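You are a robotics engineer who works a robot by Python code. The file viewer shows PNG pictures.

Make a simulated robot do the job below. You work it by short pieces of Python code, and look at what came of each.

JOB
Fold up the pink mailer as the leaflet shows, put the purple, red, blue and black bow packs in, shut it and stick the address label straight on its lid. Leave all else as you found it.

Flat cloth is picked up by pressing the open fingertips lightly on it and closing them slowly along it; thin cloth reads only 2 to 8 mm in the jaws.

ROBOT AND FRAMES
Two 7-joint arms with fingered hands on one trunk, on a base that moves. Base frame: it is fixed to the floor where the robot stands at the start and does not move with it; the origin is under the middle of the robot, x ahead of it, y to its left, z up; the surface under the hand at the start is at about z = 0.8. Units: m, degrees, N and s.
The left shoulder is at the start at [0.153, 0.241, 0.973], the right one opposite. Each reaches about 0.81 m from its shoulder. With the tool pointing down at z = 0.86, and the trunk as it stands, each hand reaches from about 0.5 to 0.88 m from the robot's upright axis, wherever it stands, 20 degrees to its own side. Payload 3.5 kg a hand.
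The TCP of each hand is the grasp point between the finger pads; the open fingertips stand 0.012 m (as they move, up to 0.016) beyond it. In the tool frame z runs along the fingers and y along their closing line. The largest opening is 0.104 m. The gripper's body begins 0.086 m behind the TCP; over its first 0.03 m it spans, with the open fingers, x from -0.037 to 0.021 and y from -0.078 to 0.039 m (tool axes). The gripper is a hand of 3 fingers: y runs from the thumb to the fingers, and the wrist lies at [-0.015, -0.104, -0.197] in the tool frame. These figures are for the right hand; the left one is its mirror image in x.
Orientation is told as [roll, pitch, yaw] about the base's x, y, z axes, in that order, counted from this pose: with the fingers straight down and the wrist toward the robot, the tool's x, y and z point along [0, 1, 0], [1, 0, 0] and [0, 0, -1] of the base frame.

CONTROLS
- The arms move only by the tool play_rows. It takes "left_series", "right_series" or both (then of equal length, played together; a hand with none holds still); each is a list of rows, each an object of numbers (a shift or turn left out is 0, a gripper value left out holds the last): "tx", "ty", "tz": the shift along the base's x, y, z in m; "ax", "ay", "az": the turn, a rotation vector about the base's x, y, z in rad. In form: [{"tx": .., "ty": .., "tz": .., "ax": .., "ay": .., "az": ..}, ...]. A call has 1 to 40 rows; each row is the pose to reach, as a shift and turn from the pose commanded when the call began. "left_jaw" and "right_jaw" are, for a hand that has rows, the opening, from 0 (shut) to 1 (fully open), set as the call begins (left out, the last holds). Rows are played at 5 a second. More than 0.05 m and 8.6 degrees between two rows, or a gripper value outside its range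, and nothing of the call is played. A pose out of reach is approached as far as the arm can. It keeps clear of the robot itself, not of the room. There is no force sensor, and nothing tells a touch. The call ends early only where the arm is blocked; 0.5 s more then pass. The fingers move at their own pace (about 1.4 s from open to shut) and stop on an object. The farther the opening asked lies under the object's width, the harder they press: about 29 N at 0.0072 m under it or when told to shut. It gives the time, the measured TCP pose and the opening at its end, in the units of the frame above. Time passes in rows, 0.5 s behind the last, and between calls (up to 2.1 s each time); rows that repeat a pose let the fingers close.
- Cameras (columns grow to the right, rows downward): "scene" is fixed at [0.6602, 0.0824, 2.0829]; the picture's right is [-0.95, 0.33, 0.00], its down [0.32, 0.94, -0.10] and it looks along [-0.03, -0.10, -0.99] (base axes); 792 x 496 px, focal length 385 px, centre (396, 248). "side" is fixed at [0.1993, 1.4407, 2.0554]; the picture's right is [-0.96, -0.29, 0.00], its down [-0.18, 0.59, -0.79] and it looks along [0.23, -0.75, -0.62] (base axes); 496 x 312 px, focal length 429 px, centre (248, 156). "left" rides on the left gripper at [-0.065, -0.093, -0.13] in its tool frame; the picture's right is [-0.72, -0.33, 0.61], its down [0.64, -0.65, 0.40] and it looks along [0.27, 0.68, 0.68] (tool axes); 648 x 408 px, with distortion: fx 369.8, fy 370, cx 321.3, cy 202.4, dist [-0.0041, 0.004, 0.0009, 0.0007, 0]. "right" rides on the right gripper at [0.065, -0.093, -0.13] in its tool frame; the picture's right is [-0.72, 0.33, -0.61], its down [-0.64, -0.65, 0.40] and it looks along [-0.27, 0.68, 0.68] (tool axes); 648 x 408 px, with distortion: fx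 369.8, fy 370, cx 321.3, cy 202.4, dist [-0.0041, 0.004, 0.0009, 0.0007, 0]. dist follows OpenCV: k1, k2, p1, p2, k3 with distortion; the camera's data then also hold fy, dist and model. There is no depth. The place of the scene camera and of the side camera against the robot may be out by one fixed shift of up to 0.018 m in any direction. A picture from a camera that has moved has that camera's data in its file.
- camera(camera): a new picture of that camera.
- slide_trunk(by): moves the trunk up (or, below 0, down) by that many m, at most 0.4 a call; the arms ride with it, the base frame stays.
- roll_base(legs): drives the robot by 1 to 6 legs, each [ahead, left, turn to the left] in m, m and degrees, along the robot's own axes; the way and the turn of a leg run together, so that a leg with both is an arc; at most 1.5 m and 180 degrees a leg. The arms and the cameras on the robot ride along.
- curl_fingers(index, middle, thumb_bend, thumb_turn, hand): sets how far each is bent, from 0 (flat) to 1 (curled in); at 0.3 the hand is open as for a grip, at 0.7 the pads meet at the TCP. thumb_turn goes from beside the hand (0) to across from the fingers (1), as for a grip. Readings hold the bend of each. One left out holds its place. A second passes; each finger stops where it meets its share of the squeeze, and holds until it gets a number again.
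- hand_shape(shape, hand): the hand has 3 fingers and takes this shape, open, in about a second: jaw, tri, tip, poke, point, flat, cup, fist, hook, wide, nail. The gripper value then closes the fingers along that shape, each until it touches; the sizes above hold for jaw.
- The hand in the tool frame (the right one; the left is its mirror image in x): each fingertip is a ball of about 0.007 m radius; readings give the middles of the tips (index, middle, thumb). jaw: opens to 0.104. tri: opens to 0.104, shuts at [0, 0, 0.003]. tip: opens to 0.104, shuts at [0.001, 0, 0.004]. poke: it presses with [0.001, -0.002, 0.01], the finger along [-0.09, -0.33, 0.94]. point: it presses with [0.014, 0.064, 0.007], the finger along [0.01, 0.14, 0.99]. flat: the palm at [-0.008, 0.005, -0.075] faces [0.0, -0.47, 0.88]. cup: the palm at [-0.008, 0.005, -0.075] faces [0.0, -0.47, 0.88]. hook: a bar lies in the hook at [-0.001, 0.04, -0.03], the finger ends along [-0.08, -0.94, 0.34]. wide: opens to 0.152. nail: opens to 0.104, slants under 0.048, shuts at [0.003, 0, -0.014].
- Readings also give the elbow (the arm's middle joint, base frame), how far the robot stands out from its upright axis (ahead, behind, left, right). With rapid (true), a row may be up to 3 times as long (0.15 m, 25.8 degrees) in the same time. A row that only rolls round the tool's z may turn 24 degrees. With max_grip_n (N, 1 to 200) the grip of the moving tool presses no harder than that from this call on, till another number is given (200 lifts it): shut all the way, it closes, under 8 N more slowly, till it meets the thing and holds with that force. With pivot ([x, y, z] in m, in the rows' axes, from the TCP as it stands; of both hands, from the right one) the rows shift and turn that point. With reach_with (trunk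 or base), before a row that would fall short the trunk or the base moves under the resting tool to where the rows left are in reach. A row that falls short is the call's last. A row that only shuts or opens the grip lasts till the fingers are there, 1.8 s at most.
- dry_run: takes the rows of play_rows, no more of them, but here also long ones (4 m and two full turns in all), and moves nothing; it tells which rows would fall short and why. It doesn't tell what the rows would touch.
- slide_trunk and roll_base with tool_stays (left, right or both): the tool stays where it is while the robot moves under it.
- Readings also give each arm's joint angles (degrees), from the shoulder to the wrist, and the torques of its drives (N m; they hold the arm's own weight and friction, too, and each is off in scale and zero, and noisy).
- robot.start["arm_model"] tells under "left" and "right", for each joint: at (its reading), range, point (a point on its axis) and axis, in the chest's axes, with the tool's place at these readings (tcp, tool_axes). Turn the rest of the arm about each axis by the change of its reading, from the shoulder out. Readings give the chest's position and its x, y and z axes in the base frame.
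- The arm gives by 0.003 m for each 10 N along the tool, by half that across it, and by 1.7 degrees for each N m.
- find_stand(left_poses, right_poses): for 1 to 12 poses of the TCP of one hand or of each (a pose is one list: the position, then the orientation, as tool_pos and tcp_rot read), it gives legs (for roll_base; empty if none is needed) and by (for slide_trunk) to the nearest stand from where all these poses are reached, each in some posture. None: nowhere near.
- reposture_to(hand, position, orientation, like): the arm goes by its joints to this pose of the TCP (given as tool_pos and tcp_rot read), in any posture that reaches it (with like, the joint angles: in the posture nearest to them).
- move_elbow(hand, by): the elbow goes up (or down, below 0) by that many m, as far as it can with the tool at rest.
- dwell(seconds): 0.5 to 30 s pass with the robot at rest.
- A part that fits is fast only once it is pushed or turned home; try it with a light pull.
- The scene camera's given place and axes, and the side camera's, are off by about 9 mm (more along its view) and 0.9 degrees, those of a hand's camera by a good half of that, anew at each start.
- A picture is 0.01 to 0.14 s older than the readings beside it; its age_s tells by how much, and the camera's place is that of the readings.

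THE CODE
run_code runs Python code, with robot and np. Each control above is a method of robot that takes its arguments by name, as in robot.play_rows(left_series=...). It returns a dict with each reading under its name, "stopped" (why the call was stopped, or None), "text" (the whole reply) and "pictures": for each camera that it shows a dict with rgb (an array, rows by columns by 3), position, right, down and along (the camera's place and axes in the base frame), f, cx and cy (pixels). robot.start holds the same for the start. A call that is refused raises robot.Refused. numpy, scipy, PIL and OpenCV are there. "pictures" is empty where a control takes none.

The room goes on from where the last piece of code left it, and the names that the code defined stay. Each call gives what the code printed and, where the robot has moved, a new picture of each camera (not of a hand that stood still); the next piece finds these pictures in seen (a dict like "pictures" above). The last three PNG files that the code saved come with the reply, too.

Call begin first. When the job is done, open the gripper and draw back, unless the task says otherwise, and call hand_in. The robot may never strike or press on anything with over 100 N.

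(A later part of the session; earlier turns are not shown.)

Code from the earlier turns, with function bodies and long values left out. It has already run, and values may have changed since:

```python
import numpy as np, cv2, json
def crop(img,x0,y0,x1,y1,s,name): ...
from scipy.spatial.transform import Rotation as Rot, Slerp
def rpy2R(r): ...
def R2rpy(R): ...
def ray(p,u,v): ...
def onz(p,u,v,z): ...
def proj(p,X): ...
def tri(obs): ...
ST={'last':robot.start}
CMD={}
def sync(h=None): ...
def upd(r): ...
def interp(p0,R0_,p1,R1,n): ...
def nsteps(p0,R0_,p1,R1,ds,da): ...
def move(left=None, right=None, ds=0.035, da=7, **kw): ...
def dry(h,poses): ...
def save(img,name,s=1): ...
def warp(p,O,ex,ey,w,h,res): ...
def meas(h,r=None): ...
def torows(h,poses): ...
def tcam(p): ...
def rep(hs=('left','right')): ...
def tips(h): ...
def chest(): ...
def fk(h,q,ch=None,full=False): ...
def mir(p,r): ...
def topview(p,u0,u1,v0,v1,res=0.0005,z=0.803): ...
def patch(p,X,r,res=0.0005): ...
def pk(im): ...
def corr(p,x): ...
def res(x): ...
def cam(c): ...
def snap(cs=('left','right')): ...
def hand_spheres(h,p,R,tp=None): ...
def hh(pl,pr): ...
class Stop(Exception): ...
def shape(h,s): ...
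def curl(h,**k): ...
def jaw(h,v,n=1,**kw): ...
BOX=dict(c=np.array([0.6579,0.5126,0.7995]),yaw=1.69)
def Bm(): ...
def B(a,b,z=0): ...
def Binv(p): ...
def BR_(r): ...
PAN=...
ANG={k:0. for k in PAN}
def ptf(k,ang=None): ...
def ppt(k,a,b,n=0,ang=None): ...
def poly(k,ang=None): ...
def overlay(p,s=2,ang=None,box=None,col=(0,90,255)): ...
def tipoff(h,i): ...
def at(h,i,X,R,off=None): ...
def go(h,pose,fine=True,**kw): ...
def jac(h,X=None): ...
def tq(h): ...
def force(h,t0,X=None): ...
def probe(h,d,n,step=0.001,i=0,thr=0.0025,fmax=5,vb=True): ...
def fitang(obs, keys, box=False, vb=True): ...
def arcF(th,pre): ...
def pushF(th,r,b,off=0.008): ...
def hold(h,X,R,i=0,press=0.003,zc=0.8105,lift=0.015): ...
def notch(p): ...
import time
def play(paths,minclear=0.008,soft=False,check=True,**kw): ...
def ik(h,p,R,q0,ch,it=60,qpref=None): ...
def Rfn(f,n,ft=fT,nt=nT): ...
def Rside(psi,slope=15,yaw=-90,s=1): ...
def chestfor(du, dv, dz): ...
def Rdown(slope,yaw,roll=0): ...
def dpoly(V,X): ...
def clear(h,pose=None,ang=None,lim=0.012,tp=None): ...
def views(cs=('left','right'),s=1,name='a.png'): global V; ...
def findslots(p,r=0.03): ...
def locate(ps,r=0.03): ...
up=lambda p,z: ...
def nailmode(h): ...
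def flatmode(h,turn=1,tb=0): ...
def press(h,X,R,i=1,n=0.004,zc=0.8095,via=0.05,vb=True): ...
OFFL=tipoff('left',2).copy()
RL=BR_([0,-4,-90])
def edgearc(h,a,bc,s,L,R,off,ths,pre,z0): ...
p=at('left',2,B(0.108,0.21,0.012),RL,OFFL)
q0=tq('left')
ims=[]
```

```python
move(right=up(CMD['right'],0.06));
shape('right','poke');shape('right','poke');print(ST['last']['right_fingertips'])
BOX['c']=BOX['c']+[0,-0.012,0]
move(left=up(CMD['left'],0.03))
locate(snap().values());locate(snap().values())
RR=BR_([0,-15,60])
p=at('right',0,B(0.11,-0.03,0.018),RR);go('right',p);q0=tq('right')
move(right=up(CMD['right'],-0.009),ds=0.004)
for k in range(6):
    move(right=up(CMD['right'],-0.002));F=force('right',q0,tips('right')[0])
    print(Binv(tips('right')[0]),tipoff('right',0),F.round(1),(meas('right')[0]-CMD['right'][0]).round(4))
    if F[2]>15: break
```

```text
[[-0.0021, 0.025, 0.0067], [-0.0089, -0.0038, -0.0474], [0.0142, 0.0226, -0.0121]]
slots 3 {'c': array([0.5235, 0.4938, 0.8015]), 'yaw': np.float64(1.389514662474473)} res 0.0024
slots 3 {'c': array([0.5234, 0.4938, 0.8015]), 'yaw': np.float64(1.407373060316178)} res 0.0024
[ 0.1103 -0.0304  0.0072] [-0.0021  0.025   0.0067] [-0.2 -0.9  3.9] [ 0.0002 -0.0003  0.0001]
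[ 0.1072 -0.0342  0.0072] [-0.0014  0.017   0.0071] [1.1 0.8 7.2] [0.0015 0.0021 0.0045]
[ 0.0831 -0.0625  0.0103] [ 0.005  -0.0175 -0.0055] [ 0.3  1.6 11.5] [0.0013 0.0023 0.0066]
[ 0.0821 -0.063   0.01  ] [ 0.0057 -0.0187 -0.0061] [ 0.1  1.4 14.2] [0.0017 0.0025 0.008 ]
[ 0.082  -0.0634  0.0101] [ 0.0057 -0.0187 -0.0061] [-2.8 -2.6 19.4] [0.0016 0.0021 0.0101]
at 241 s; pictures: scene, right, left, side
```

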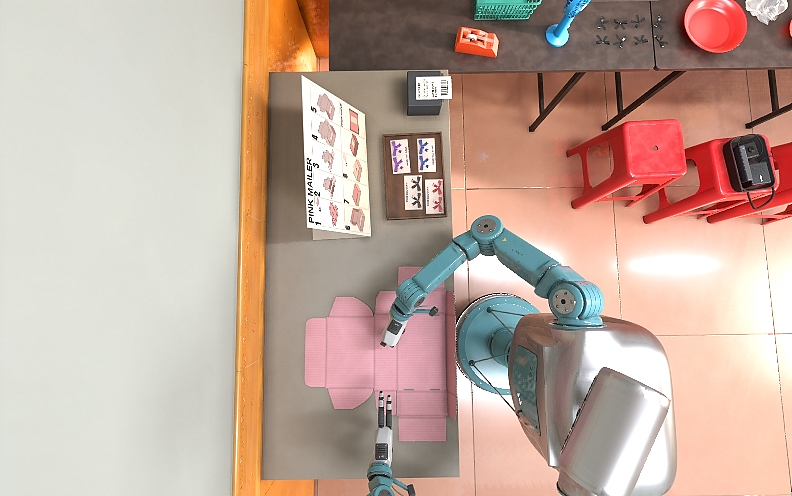

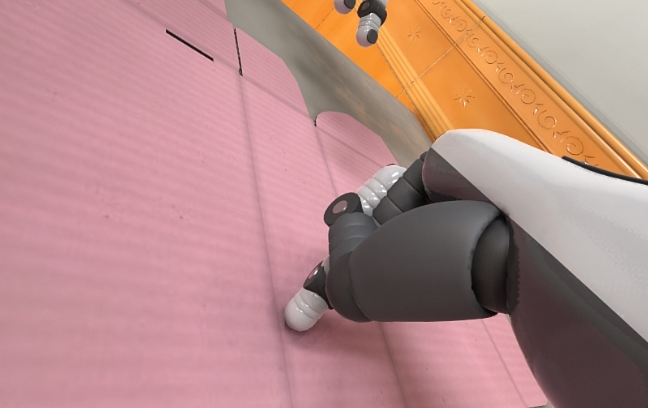

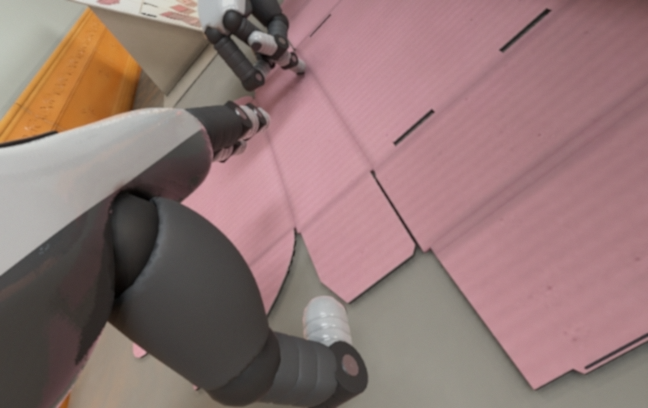

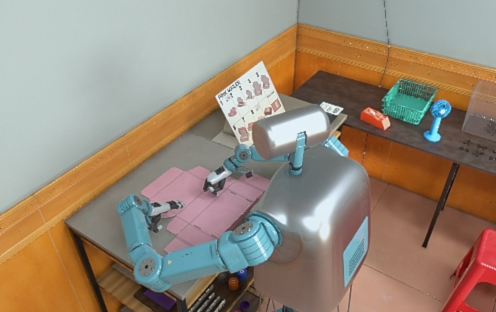

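```python
move(right=up(CMD['right'],0.07),ds=0.015)
curl('right',thumb_turn=0.4,thumb_bend=0.2);r=curl('right',thumb_turn=0.4,thumb_bend=0.2);print(r['right_fingertips'])
def setshape(h,s,n=2):
    for _ in range(2): r=shape(h,'jaw')
    if s!='jaw':
        for _ in range(n): r=shape(h,s)
    print(h,s,r[h+'_bend'],r[h+'_fingertips'])
setshape('right','poke')
locate(snap().values());locate(snap().values())
RR=BR_([0,-15,60])
p=at('right',0,B(0.11,-0.03,0.018),RR);go('right',p);q0=tq('right')
move(right=up(CMD['right'],-0.009),ds=0.004)
for k in range(6):
    move(right=up(CMD['right'],-0.002));F=force('right',q0,tips('right')[0])
    print(Binv(tips('right')[0]),tipoff('right',0),F.round(1),(meas('right')[0]-CMD['right'][0]).round(4))
    if F[2]>13: break
```

```text
[[0.0028, -0.0045, 0.0023], [-0.0089, -0.0038, -0.0474], [0.0821, -0.0595, -0.0335]]
right poke [0.71, 0.93, 1.0, 1.0] [[0.0019, 0.0003, 0.0027], [-0.0082, -0.0031, -0.047], [0.0056, -0.0025, -0.0417]]
slots: 1
slots: 1
[ 0.111  -0.0301  0.0083] [0.0019 0.0003 0.0027] [-0.5 -1.4  1.8] [ 0.001  -0.0001  0.0013]
[ 0.1114 -0.0306  0.0075] [ 0.0014 -0.0003  0.0032] [-0.1 -0.9  3.8] [0.0012 0.     0.0032]
[ 0.1112 -0.0307  0.0073] [ 0.0014 -0.0003  0.0032] [-0.5 -2.8  8.4] [ 0.001 -0.     0.005]
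[ 0.1112 -0.0301  0.0078] [0.0017 0.0002 0.0031] [-2.1 -3.3 10.5] [ 0.001  -0.      0.0072]
[ 0.1114 -0.0298  0.008 ] [0.0017 0.0002 0.0031] [-2.  -3.7 14.4] [0.0012 0.0003 0.0094]
at 254 s; pictures: scene, right, side
```

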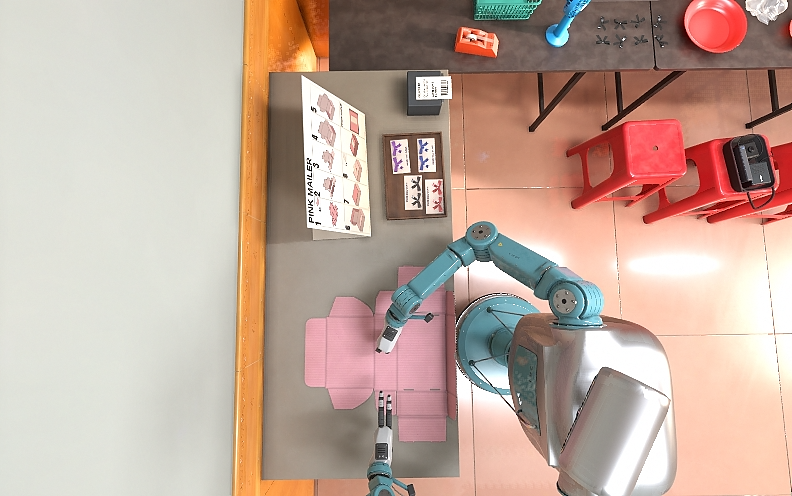

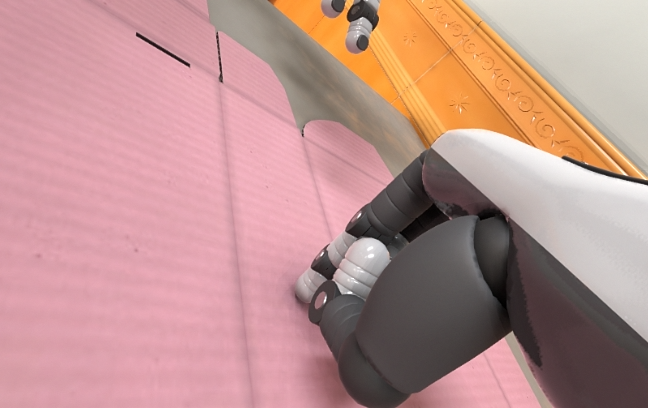

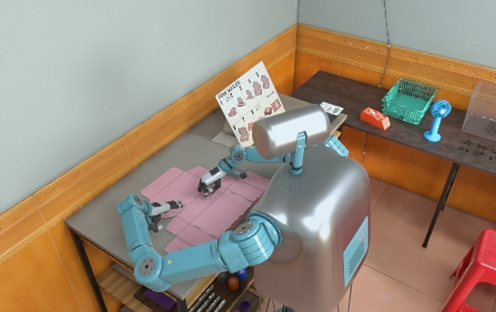

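```python
def nick_load(h,E,din,R,off,fmin=6.5,nmax=9):
    # E: edge point (box coords a,b), din: inward unit dir (box coords)
    E=np.array(E,float);din=np.array(din,float);s=E-din*0.014
    p=at(h,2,B(s[0],s[1],0.013),R,off);go(h,[up(p,0.03),p])
    move(**{h:at(h,2,B(s[0],s[1],0.0035),R,off)},ds=0.003)
    d3=Bm()@np.r_[din,0];move(**{h:(CMD[h][0]+d3*0.004,None)},ds=0.002);q0=tq(h)
    for k in range(nmax):
        move(**{h:(CMD[h][0]+d3*0.003,None)})
        F=-force(h,q0,tips(h)[2])@d3;print(Binv(tips(h)[2]),tipoff(h,2),round(F,1))
        if F>fmin: break
def nick_arc(h,E,din,L,off,ths,k=0.75,feed=0.0):
    d3=Bm()@np.r_[din,0];Hc=B(*(np.array(E)+np.array(din)*L),0);ax=np.cross([0,0,1.],d3)
    p0,R=NICK;T0=p0+R@off;out=[]
    for th in ths:
        Q=Rot.from_rotvec(ax*np.radians(th)).as_matrix();Qk=Rot.from_rotvec(ax*np.radians(th*k)).as_matrix()
        T=Hc+Q@(T0+d3*feed*th/30-Hc);out.append((T-Qk@R@off,Qk@R))
    return out
RL=BR_([0,-4,-90])
nick_load('left',(0.108,0.195),(0,-1),RL,OFFL)
NICK=CMD['left'];ims=[]
for ths in ([2,4,6,8,10,12],[15,18,21,24,27],[30,33,36,39,42]):
    ps=nick_arc('left',(0.108,0.195),(0,-1),0.0745,OFFL,ths,k=0.6);print(clear('left',ps[-1]))
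    play({'left':ps});print(Binv(tips('left')[2]),tipoff('left',2));ims.append(cam('left')['rgb'])
save(np.vstack([np.hstack(ims[:2]),np.hstack([ims[2],cam('right')['rgb']])]),'a.png')
```

```text
[0.111  0.2058 0.0067] [-0.0005 -0.0232 -0.015 ] 0.6
[0.1114 0.2008 0.0065] [-0.0005 -0.0232 -0.015 ] 0.4
[0.111 0.199 0.006] [-0.0005 -0.0232 -0.015 ] 0.5
[0.11   0.199  0.0071] [-0.0007 -0.0244 -0.015 ] 0.9
[0.1093 0.1981 0.0057] [-0.0012 -0.0264 -0.0146] 2.9
[0.1113 0.1959 0.0069] [-0.0004 -0.0274 -0.0139] 4.7
[0.1114 0.1963 0.006 ] [-0.0007 -0.029  -0.0144] 6.9
['K-mid19 5', 'eKL-thb25 -6', 'table-mid19 8']
[0.1102 0.1931 0.0165] [-0.0017 -0.0297 -0.0139]
['K-mid19 1', 'eKL-thb25 7', 'table-mid19 4']
[0.111  0.1881 0.0321] [-0.0017 -0.0297 -0.0139]
['K-mid19 -6', 'table-mid19 -3']
[0.1105 0.1786 0.0484] [-0.0004 -0.0307 -0.014 ]
at 268 s; pictures: scene, left, side, a.png
```

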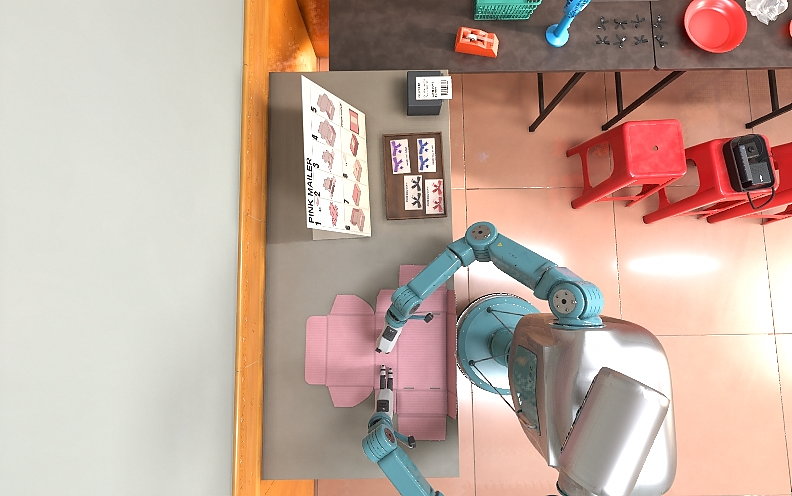

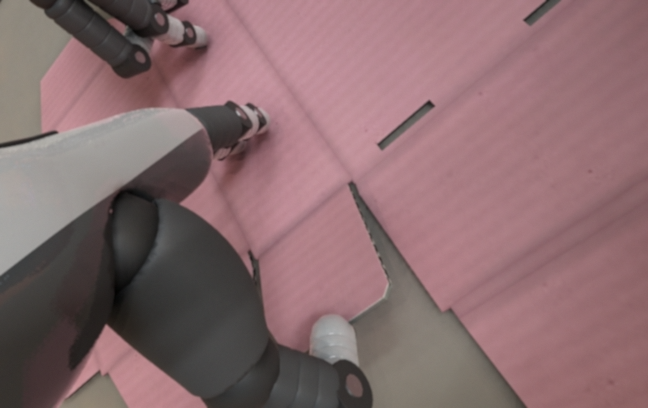

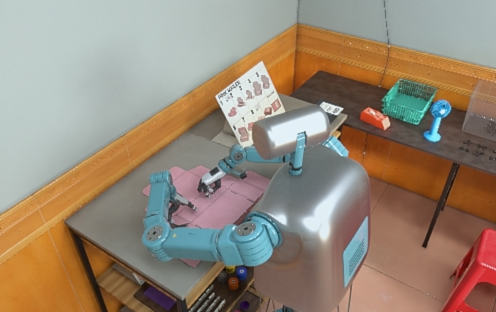

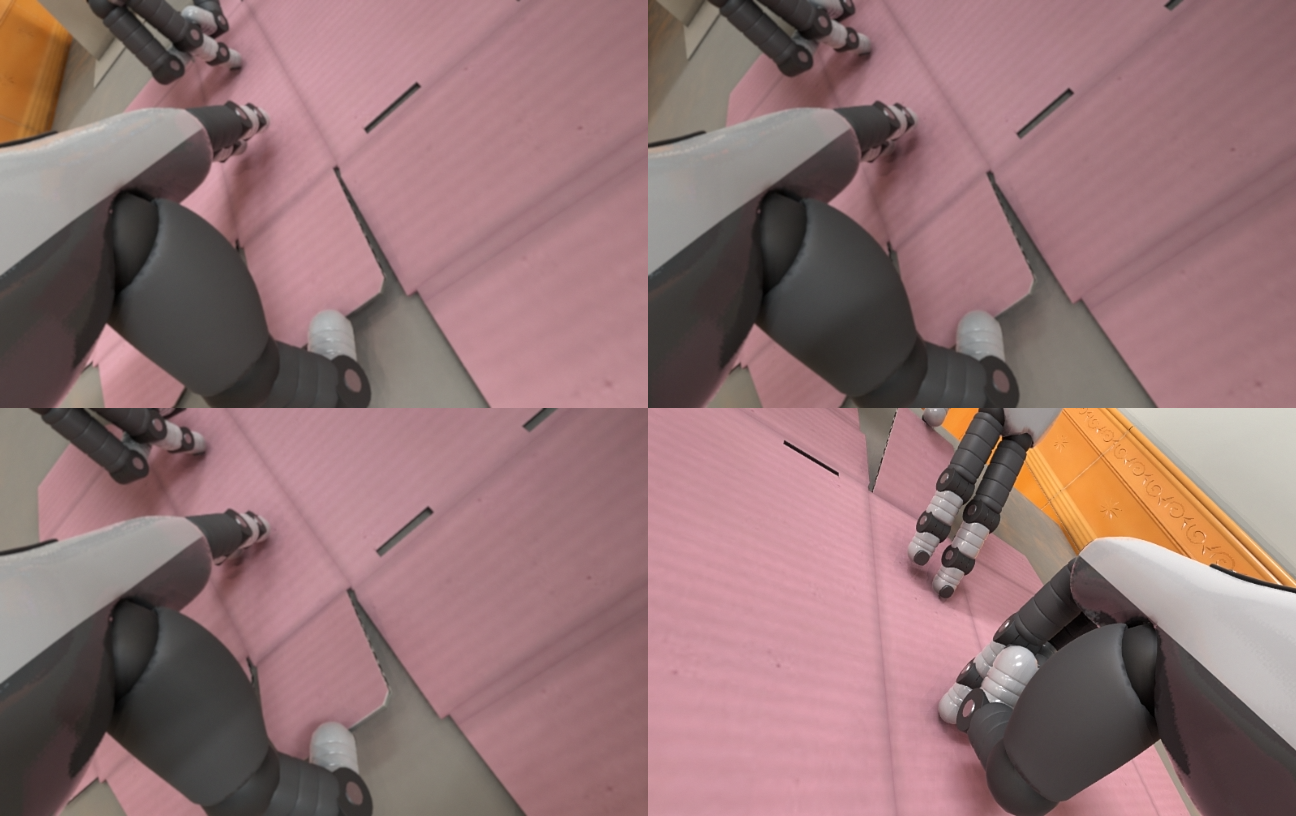

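```python
move(left=[(CMD['left'][0]+Bm()@[0,0.025,0.012],None),at('left',2,B(0.108,0.24,0.06),RL,OFFL)],ds=0.008)
locate(snap().values())
ANG['eKL']=14;save(overlay(cam('left'),2),'a.png')
move(left=up(CMD['left'],0.06))
setshape('left','jaw');flatmode('left')
MIDL=tipoff('left',1).copy()
def Lp(X,psi,slope=15,yaw=-90): return at('left',1,X,Bm()@Rside(psi,slope,yaw),MIDL)
path=[Lp(B(0.10,0.22,0.16),180,30),Lp(B(0.10,0.22,0.14),90,20),Lp(B(0.10,0.22,0.08),0,15),Lp(B(0.10,0.22,0.02),0,15)]
for p in path: print(clear('left',p))
print(dry('left',path))
```

```text
slots: 0
left jaw [0.31, 0.3, 0.33, 0.97] [[-0.0057, 0.0564, 0.0027], [0.0103, 0.0592, 0.0043], [0.0, -0.0603, 0.0016]]
left [0.0, 0.0, 0.05, 0.7] [[-0.0114, 0.0974, -0.0244], [0.0106, 0.1068, -0.0199], [-0.0424, -0.0777, -0.0153]]
[]
[]
[]
[]
every row is in reach
left fingertips at the last pose, as now bent (base frame): [[0.838, 0.489, 0.828], [0.813, 0.487, 0.823], [0.895, 0.566, 0.977]]
at 277 s; pictures: scene, left, side, a.png
```

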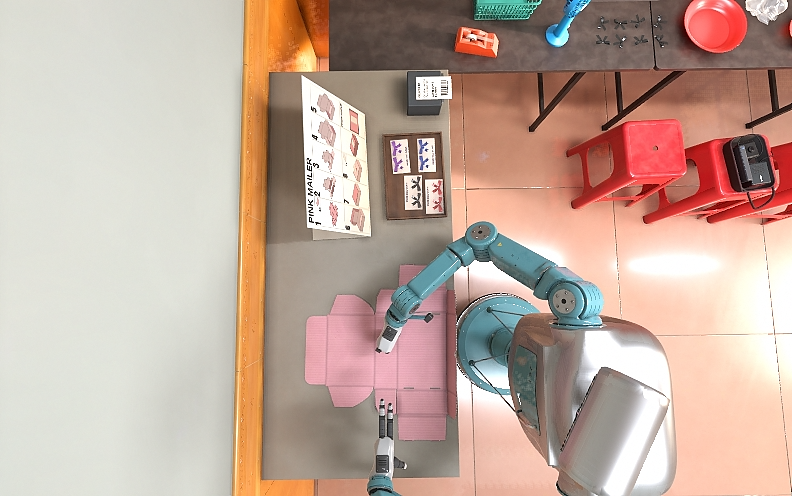

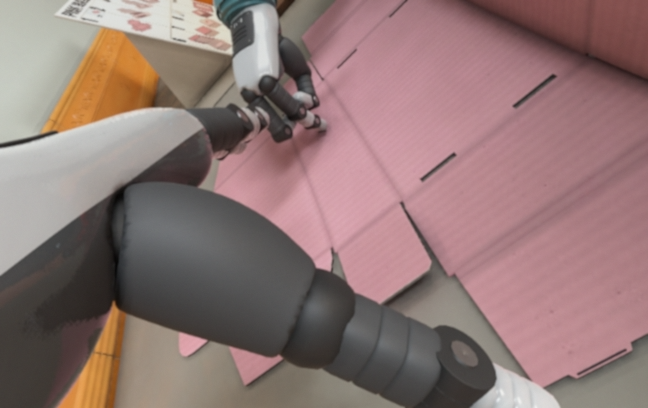

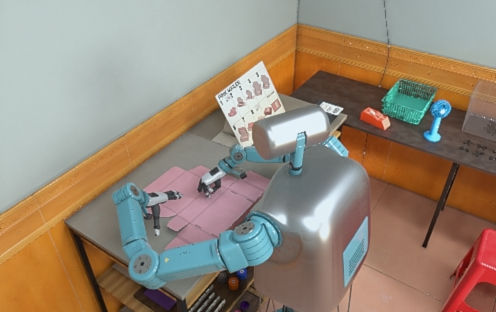

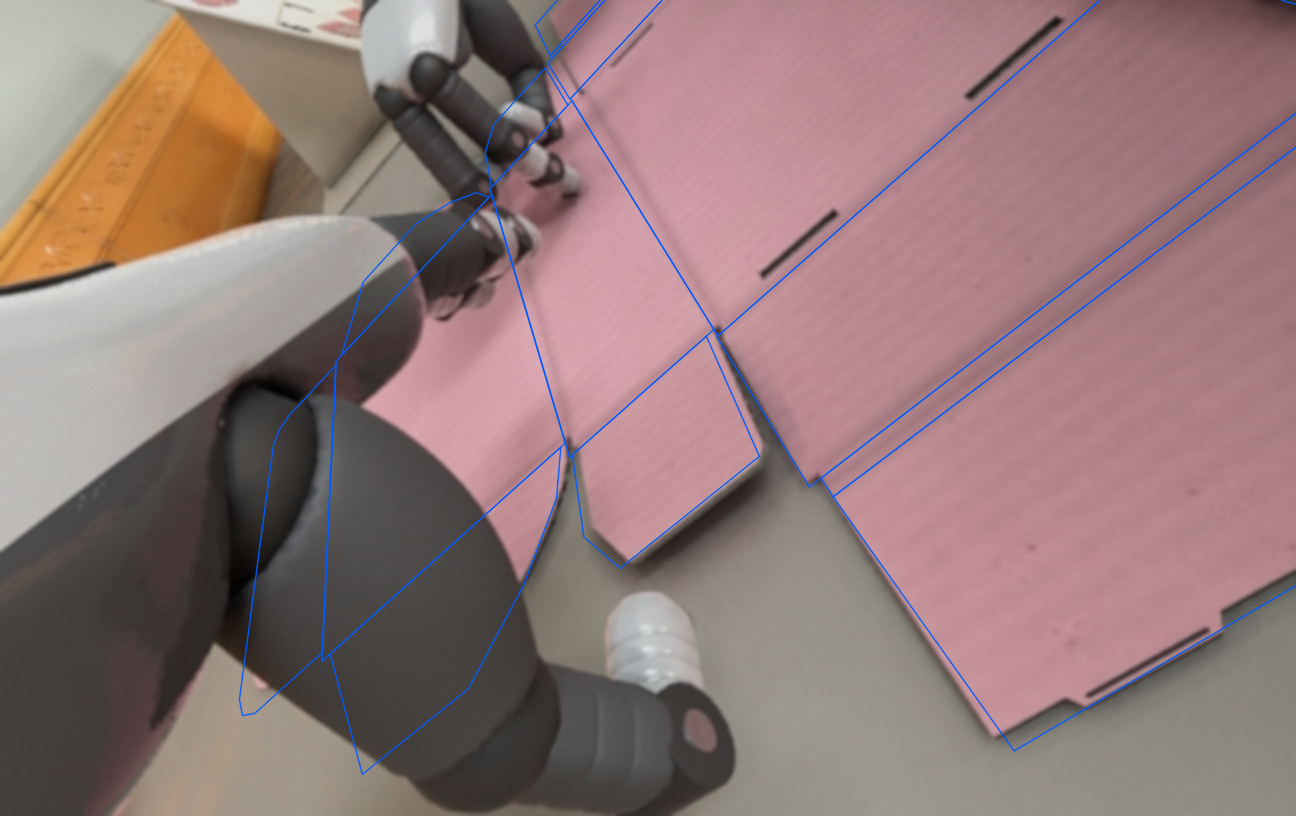

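```python
r=curl('left',thumb_turn=1);print(r['left_fingertips'])
def findslots(p,r=0.03):
    out=[]
    for a in (-0.042,0.042):
        for b in (-0.1173,0.1173):
            X=B(a,b,0);uv=proj(p,X)[0]
            if not(20<uv[0]<628 and 15<uv[1]<393) or (X-p['position'])@p['along']<0.05: continue
            im=warp(p,B(a+r,b+r*0.6,0.0005),Bm()@[0,-1,0],Bm()@[-1,0,0],2*r*0.6,2*r,0.0005).astype(np.float32)
            g=(im[...,0]-im[...,1])/(im[...,0]+25)*np.minimum(1,im[...,0]/np.median(im[...,0]));m=(g<0.55*np.median(g)).astype(np.uint8)
            n,lab,st,ce=cv2.connectedComponentsWithStats(m)
            for i in range(1,n):
                if 56<st[i,3]<80 and 4<st[i,2]<22 and st[i,4]>200:
                    Y=B(a+r-ce[i,1]*0.0005,b+r*0.6-ce[i,0]*0.0005,0);out.append((a,b,Y))
    return out
locate(snap().values())
ANG['eKL']=13
def tilt(R,deg): return Rot.from_rotvec(Bm()@[0,-1,0]*np.radians(deg)).as_matrix()@R  # lean top toward robot
for a,b,yw,pt,tl in [(-0.02,0.0,80,-15,20),(-0.025,-0.03,85,-18,20),(-0.02,-0.03,70,-18,15),(-0.015,-0.02,90,-18,30)]:
    R=tilt(BR_([0,pt,yw]),tl);p=at('right',0,B(a,b,0.008),R)
    print((a,b,yw,pt,tl),dry('right',[up(CMD['right'],0.07),up(p,0.07),p]).split('\n')[0])
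    for K in (110,125,137): print('   ',K,clear('right',p,dict(ANG,K=K),lim=0.005))
```

```text
[[-0.0114, 0.0974, -0.0244], [0.0106, 0.1068, -0.0199], [-0.0023, -0.0775, -0.0066]]
slots 3 {'c': array([0.5137, 0.4886, 0.8015]), 'yaw': np.float64(-2.946782204389412)} res 0.0044
(-0.02, 0.0, 80, -15, 20) every row is in reach
    110 ['floor-idx13 0', 'F-cam7 2', 'table-idx13 3']
    125 ['floor-idx13 0', 'F-cam7 2', 'lid-wr1 1', 'wR-wr0 -3', 'table-idx13 3']
    137 ['floor-idx13 0', 'F-cam7 2', 'lid-wr1 -40', 'tuck-wr1 -20', 'wR-wr1 -42', 'table-idx13 3']
(-0.025, -0.03, 85, -18, 20) every row is in reach
    110 ['floor-idx13 0', 'eFR-cam7 -2', 'table-idx13 3']
    125 ['floor-idx13 0', 'eFR-cam7 -2', 'wR-wr0 -6', 'table-idx13 3']
    137 ['floor-idx13 0', 'lid-wr2 -27', 'eFR-cam7 -2', 'wR-wr1 -41', 'table-idx13 3']
(-0.02, -0.03, 70, -18, 15) every row is in reach
    110 ['floor-idx13 0', 'table-idx13 3']
    125 ['floor-idx13 0', 'table-idx13 3']
    137 ['floor-idx13 0', 'lid-wr2 -21', 'wR-wr1 -30', 'table-idx13 3']
(-0.015, -0.02, 90, -18, 30) every row is in reach
    110 ['floor-idx13 0', 'F-cam7 -2', 'eFR-cam7 -11', 'table-idx13 3']
    125 ['floor-idx13 0', 'F-cam7 -2', 'eFR-cam7 -11', 'wR-wr0 -3', 'table-idx13 3']
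    137 ['floor-idx13 0', 'F-cam7 -2', 'lid-wr2 -29', 'tuck-wr1 1', 'eFR-cam7 -11', 'wR-wr1 -40', 'table-idx13 3']
at 278 s; pictures: scene, side
```

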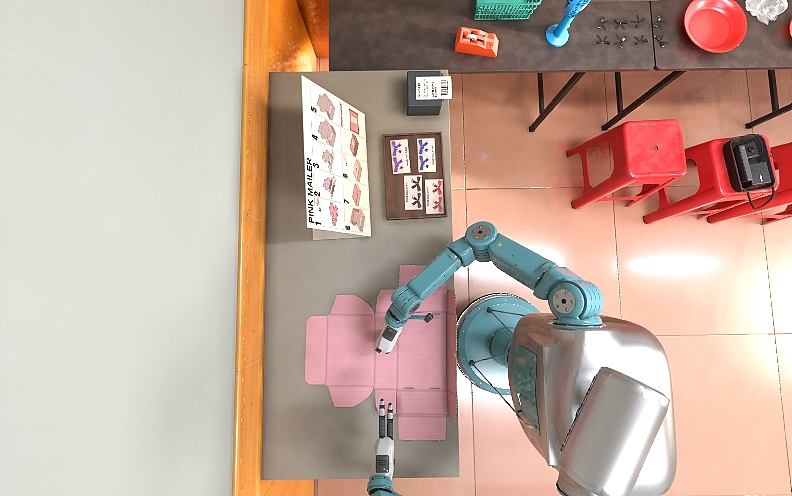

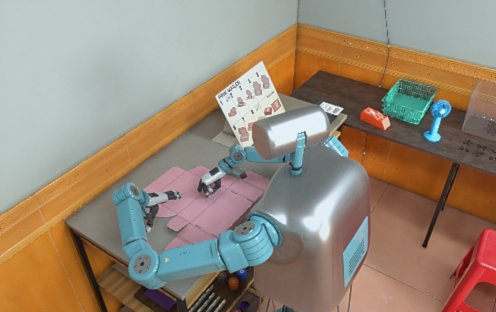

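```python
def robotmask(p):
    Hh,W=p['rgb'].shape[:2];m=np.zeros((Hh,W),np.uint8);L=[]
    for h in ('left','right'):
        s=hand_spheres(h,*meas(h));s[:,3]+=0.009;L+=list(s)
        _,_,pts,_=fk(h,ST['last'][h+'_joint angles'],full=True)
        for a,b in ((pts[1],pts[3]),(pts[3],pts[5]),(pts[5],s[0,:3]),(s[0,:3],s[7,:3])):
            rad=0.02 if b is not None and np.allclose(b,s[7,:3]) else 0.065
            for t in np.linspace(0,1,9): L.append(np.r_[a+(b-a)*t,rad])
    cp,cR=chest()
    for z in (-0.3,-0.15,0): 
        for y in (-0.07,0.07): L.append(np.r_[cp+cR@[0,y,z],0.19])
    for x in (-0.05,0.05,0.12): L.append(np.r_[cp+cR@[x,0,0.25],0.12])
    for s in L:
        d=(s[:3]-p['position'])@p['along']
        if d>0.05:
            uv=proj(p,s[:3])[0]
            if np.abs(uv).max()<5000: cv2.circle(m,(int(uv[0]),int(uv[1])),int(s[3]/d*p['f']+1),1,-1)
    return m
def render(p,ang,x0,y0,w,hh_,ss=4):
    im=np.zeros((hh_*ss,w*ss),np.uint8)
    for k in PAN:
        uv=(proj(p,poly(k,ang))-[x0,y0]+0.5)*ss-0.5
        cv2.fillPoly(im,[np.round(uv*16).astype(np.int32)],255,cv2.LINE_AA,4)
    return cv2.resize(im,(w,hh_),interpolation=cv2.INTER_AREA).astype(np.float32)/255
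def sfit(keys=(),ps=None,box=True,vb=True,show=False):
    ps=ps or [cam('scene'),cam('side')];D=[]
    for p in ps:
        uv=proj(p,np.vstack([poly(k) for k in PAN]));x0,y0=np.maximum(uv.min(0)-25,0).astype(int);x1,y1=np.minimum(uv.max(0)+25,p['rgb'].shape[1::-1]).astype(int)
        im=p['rgb'][y0:y1,x0:x1].astype(np.float32);g=(im[...,0]-im[...,1])/(im[...,0]+25)
        pink=np.clip((g-0.05)/0.17,0,1)
        ok=(robotmask(p)[y0:y1,x0:x1]==0)&(im[...,2]>im[...,1]-25)&(im[...,0]>im[...,1]-12)
        tb=np.zeros(p['rgb'].shape[:2],np.uint8);cv2.fillPoly(tb,[proj(p,np.array([[0.415,0.14,0.8],[0.415,0.87,0.8],[1.01,0.87,0.8],[1.01,0.14,0.8]])).astype(np.int32)],1)
        ok&=tb[y0:y1,x0:x1]>0
        D.append((p,x0,y0,x1-x0,y1-y0,pink,ok.astype(np.float32)))
    keys=list(keys);c0,yw0=BOX['c'].copy(),BOX['yaw'];a0=dict(ANG)
    def setx(x):
        if box: BOX['c']=c0+np.r_[x[-3:-1],0]/1000;BOX['yaw']=yw0+x[-1]/3
        for i,k in enumerate(keys): ANG[k]=a0[k]+x[i]
    def f(x,sg):
        setx(x)
        return np.concatenate([cv2.GaussianBlur((render(p,ANG,x0,y0,w,h_)-pink)*ok,(0,0),sg).ravel() for p,x0,y0,w,h_,pink,ok in D]+[x*0.003])
    x=np.zeros(len(keys)+3*box)
    for sg in (4,2,0.8):
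        for it in range(4):
            r=f(x,sg);J=np.array([(f(x+e,sg)-f(x-e,sg))/2 for e in np.eye(len(x))]).T
            w=1/(1+(r/0.4)**2);dx=-np.linalg.solve(J.T@(J*w[:,None])+1e-3*np.eye(len(x)),J.T@(w*r));x=x+np.clip(dx,-15,15)
            if np.abs(dx).max()<0.2: break
    setx(x)
    if vb: print('fit',BOX['c'],round(BOX['yaw'],2),{k:round(ANG[k],1) for k in keys})
BOX['c']=np.array([0.523,0.49,0.8015]);BOX['yaw']=1.4
t=time.time();sfit();print(time.time()-t)
views()
```

```text
fit [0.5202 0.4883 0.8015] 0.12 {}
3.7210004329681396
at 278 s; pictures: a.png
```

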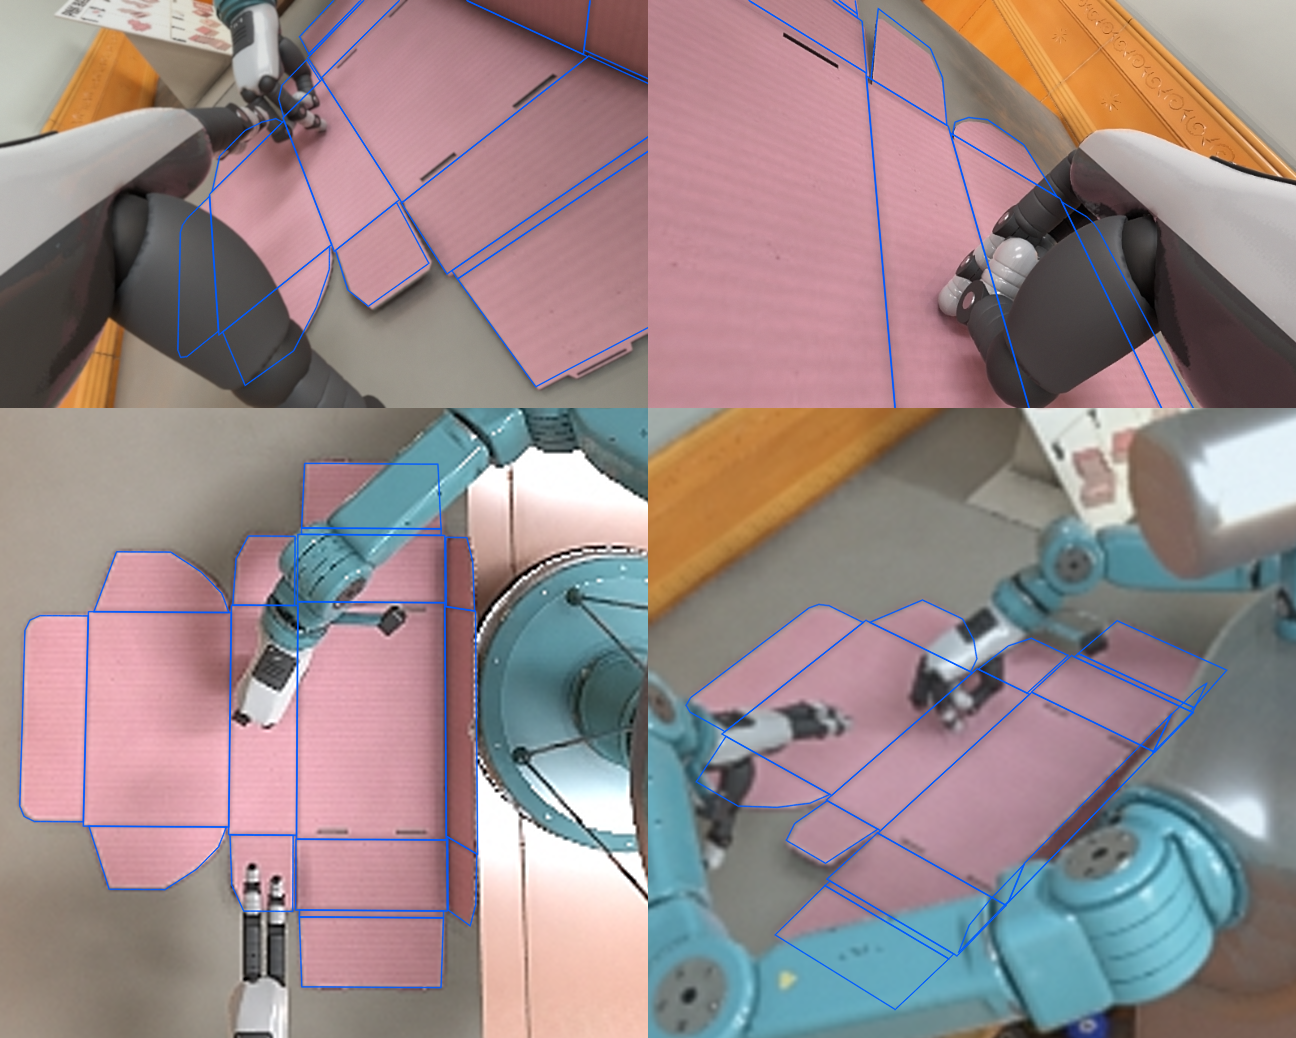

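```python
for a,b,yw,pt,tl in [(-0.02,-0.02,60,-18,20),(-0.02,-0.02,50,-18,15),(-0.025,-0.02,65,-15,22)]:
    R=tilt(BR_([0,pt,yw]),tl);p=at('right',0,B(a,b,0.008),R)
    print((a,b,yw,pt,tl),dry('right',[up(CMD['right'],0.07),up(p,0.07),p]).split('\n')[0])
    for K in (125,131,137): print('   ',K,clear('right',p,dict(ANG,K=K),lim=0.005))
```

```text
(-0.02, -0.02, 60, -18, 20) every row is in reach
    125 ['floor-idx13 0', 'F-wr2 -1', 'eFR-wr2 3', 'table-idx13 3']
    131 ['floor-idx13 0', 'F-wr2 -1', 'eFR-wr2 3', 'table-idx13 3']
    137 ['floor-idx13 0', 'F-wr2 -1', 'lid-palm6 -9', 'eFR-wr2 3', 'wR-wr1 -1', 'table-idx13 3']
(-0.02, -0.02, 50, -18, 15) every row is in reach
    125 ['floor-idx13 0', 'F-wr2 -1', 'table-idx13 3']
    131 ['floor-idx13 0', 'F-wr2 -1', 'lid-palm6 -0', 'table-idx13 3']
    137 ['floor-idx13 0', 'F-wr2 -1', 'lid-palm6 -16', 'wR-wr2 4', 'table-idx13 3']
(-0.025, -0.02, 65, -15, 22) every row is in reach
    125 ['floor-idx13 0', 'F-wr2 4', 'table-idx13 3']
    131 ['floor-idx13 0', 'F-wr2 4', 'table-idx13 3']
    137 ['floor-idx13 0', 'F-wr2 4', 'lid-palm6 -5', 'tuck-wr1 -0', 'wR-wr1 -6', 'table-idx13 3']
at 278 s; pictures: scene, side
```

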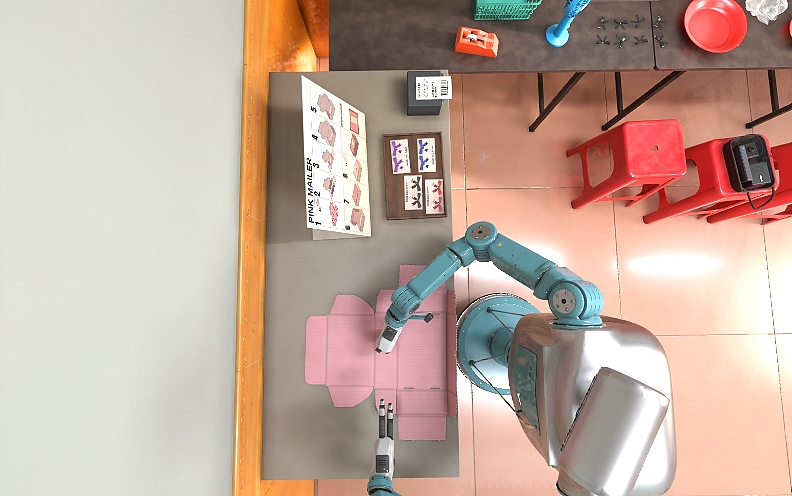

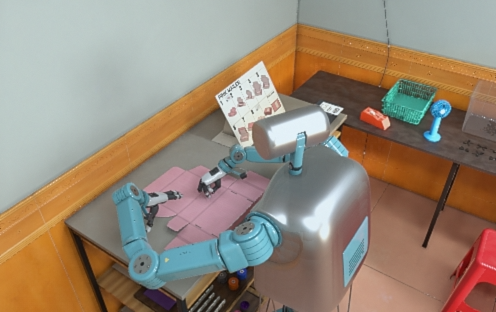

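```python
def poke(h,a,b,R,F=13,via=0.05,i=0,z=0.008,vb=True):
    p=at(h,i,B(a,b,z+0.008),R)
    if via: move(**{h:up(CMD[h],0.012)},ds=0.01)
    go(h,[up(CMD[h],max(0,p[0][2]+via-CMD[h][0][2])),up(p,via),p] if via else p);q0=tq(h)
    move(**{h:up(CMD[h],-0.008-F/1.5*0.001)},ds=0.003)
    if vb: print('poke',Binv(tips(h)[i]),tipoff(h,i),force(h,q0,tips(h)[i]).round(1))
poke('right',0.04,0.0,BR_([0,-15,55]),via=0.02)
path=[Lp(B(0.12,0.22,0.16),180,30),Lp(B(0.12,0.22,0.14),90,20),Lp(B(0.12,0.22,0.08),0,15),Lp(B(0.118,0.215,0.022),0,15)]
go('left',path);rep(['left'])
probe('left',[0,0,-1],20,i=1,fmax=2.5,thr=0.003)
views()
```

```text
LARGE ERR right 0.012193424626062271
poke [0.0483 0.0083 0.0086] [ 0.0025 -0.0012  0.0015] [-1.7 -2.  19.2]
left pos [0.6483 0.7465 0.923 ] rpy [179.7  55.4 -90.2] gap 0.16 err [ 0.0001 -0.0015  0.0004] aerr [ 0.1  0.2 -0.1] 
   q [53.1, 34.9, -42.5, 49.5, 140.2, -87.4, 77.6] elb [0.3663 0.9568 0.975 ] bend [0.01, 0.0, 0.03, 0.95]
0 tip [0.6368 0.7037 0.8228] lag 0.0000 F [ 0.1 -0.2 -0.3]
1 tip [0.6366 0.7034 0.823 ] lag 0.0012 F [ 0.1  0.3 -0.3]
2 tip [0.6368 0.7028 0.8198] lag -0.0010 F [ 0.5 -0.1 -0.3]
3 tip [0.6374 0.7021 0.8193] lag -0.0005 F [ 0.4  0.  -0.1]
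4 tip [0.6369 0.704  0.8186] lag -0.0002 F [ 0.5  0.  -0.1]
5 tip [0.6367 0.7042 0.8184] lag 0.0006 F [ 0.2  0.1 -0.2]
6 tip [0.6387 0.7028 0.8167] lag -0.0001 F [ 0.5 -0.2 -0.2]
7 tip [0.6383 0.7027 0.8168] lag 0.0010 F [ 0.6 -0.4 -0.2]
8 tip [0.6372 0.7034 0.8144] lag -0.0004 F [ 0.5 -0.2 -0.3]
9 tip [0.6377 0.7034 0.8137] lag -0.0001 F [ 0.5 -0.4 -0.4]
10 tip [0.6377 0.7033 0.8138] lag 0.0010 F [ 0.4 -0.2 -0.3]
11 tip [0.6371 0.7025 0.8128] lag 0.0010 F [ 0.4 -0.1 -0.2]
12 tip [0.6376 0.7032 0.8097] lag -0.0011 F [ 0.6 -0.  -0.3]
13 tip [0.6371 0.7021 0.8092] lag -0.0006 F [ 0.6 -0.1 -0.3]
14 tip [0.6375 0.7029 0.8081] lag -0.0007 F [ 0.4 -0.1 -0.4]
15 tip [0.6375 0.7031 0.8079] lag 0.0001 F [ 0.4  0.2 -0.4]
16 tip [0.6371 0.7029 0.8066] lag -0.0002 F [ 0.4 -0.3 -0.4]
17 tip [0.6378 0.7025 0.8067] lag 0.0009 F [ 0.6 -0.   2.2]
18 tip [0.6371 0.7019 0.8066] lag 0.0018 F [-0.2  1.   5.5]
at 300 s; pictures: scene, right, left, side, a.png
```

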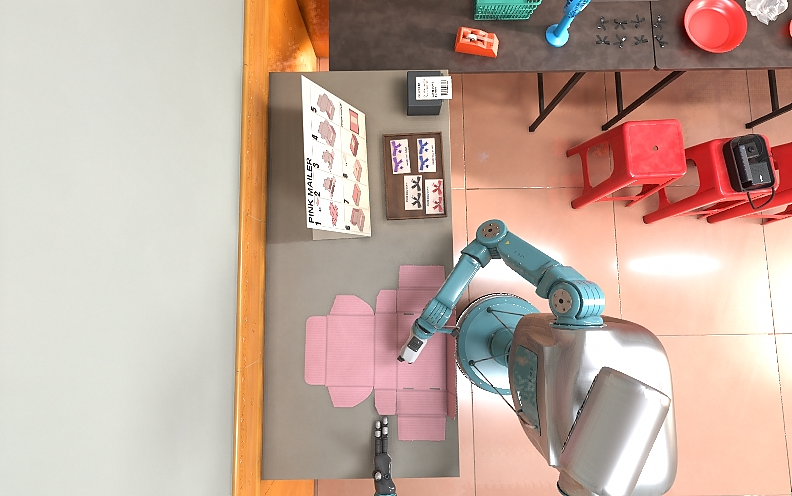

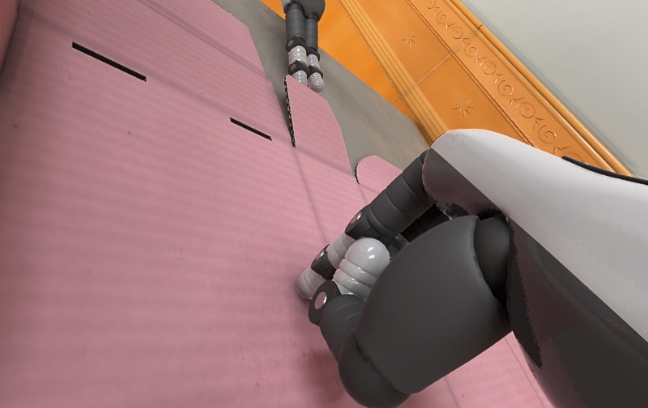

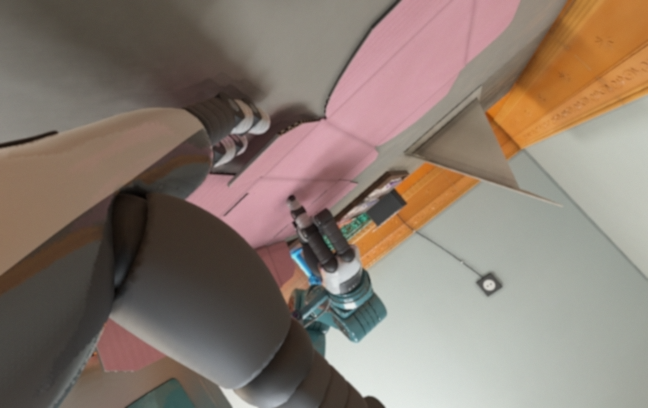

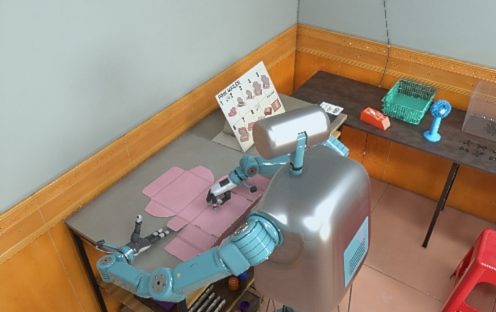

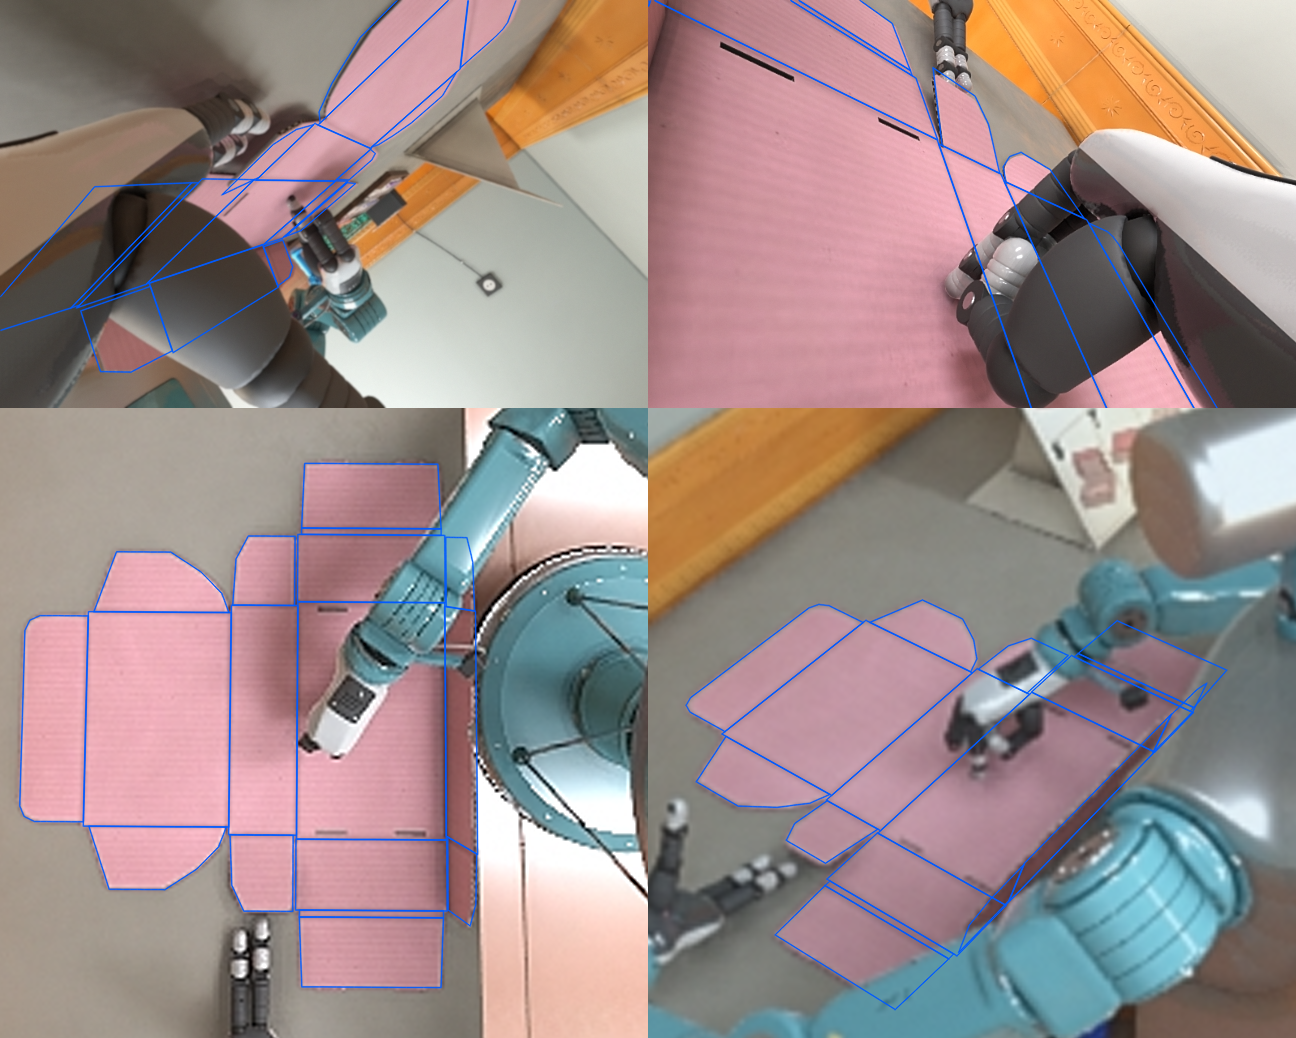

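```python
rep(['right'])
move(left=up(CMD['left'],0.0025));q0=tq('left')
for d in (0.035,0.03,0.025,0.025):
    move(left=(CMD['left'][0]+Bm()@[0,-d,0],None),ds=0.006)
    print(Binv(tips('left')[1]),force('left',q0,tips('left')[1]).round(1),tipoff('left',1))
ANG['K']=20;sfit(['K'])
views()
```

```text
right pos [0.5681 0.4944 0.8121] rpy [ -0.3 -15.9  55.5] gap 0.0002 err [-0.0001  0.0009  0.0118] aerr [ 0.6 -0.7  0.3] 
   q [37.2, 38.6, -47.8, 115.1, 47.4, -48.7, -1.5] elb [0.3174 0.1458 0.9368] bend [0.7, 0.93, 1.0, 1.0]
[0.1194 0.1803 0.0047] [ 0.9  0.5 -3.5] [ 0.009   0.1061 -0.0208]
[0.1179 0.1503 0.0054] [0.4 2.9 1.2] [ 0.0113  0.1078 -0.0211]
[0.1185 0.1314 0.0058] [-2.4  8.8  5.2] [ 0.0099  0.1068 -0.0223]
[0.1196 0.108  0.0055] [ 0.6 14.5  7.2] [ 0.0118  0.1061 -0.0193]
fit [0.5155 0.4823 0.8015] -5.58 {'K': np.float64(-0.9)}
at 307 s; pictures: scene, left, side, a.png
```

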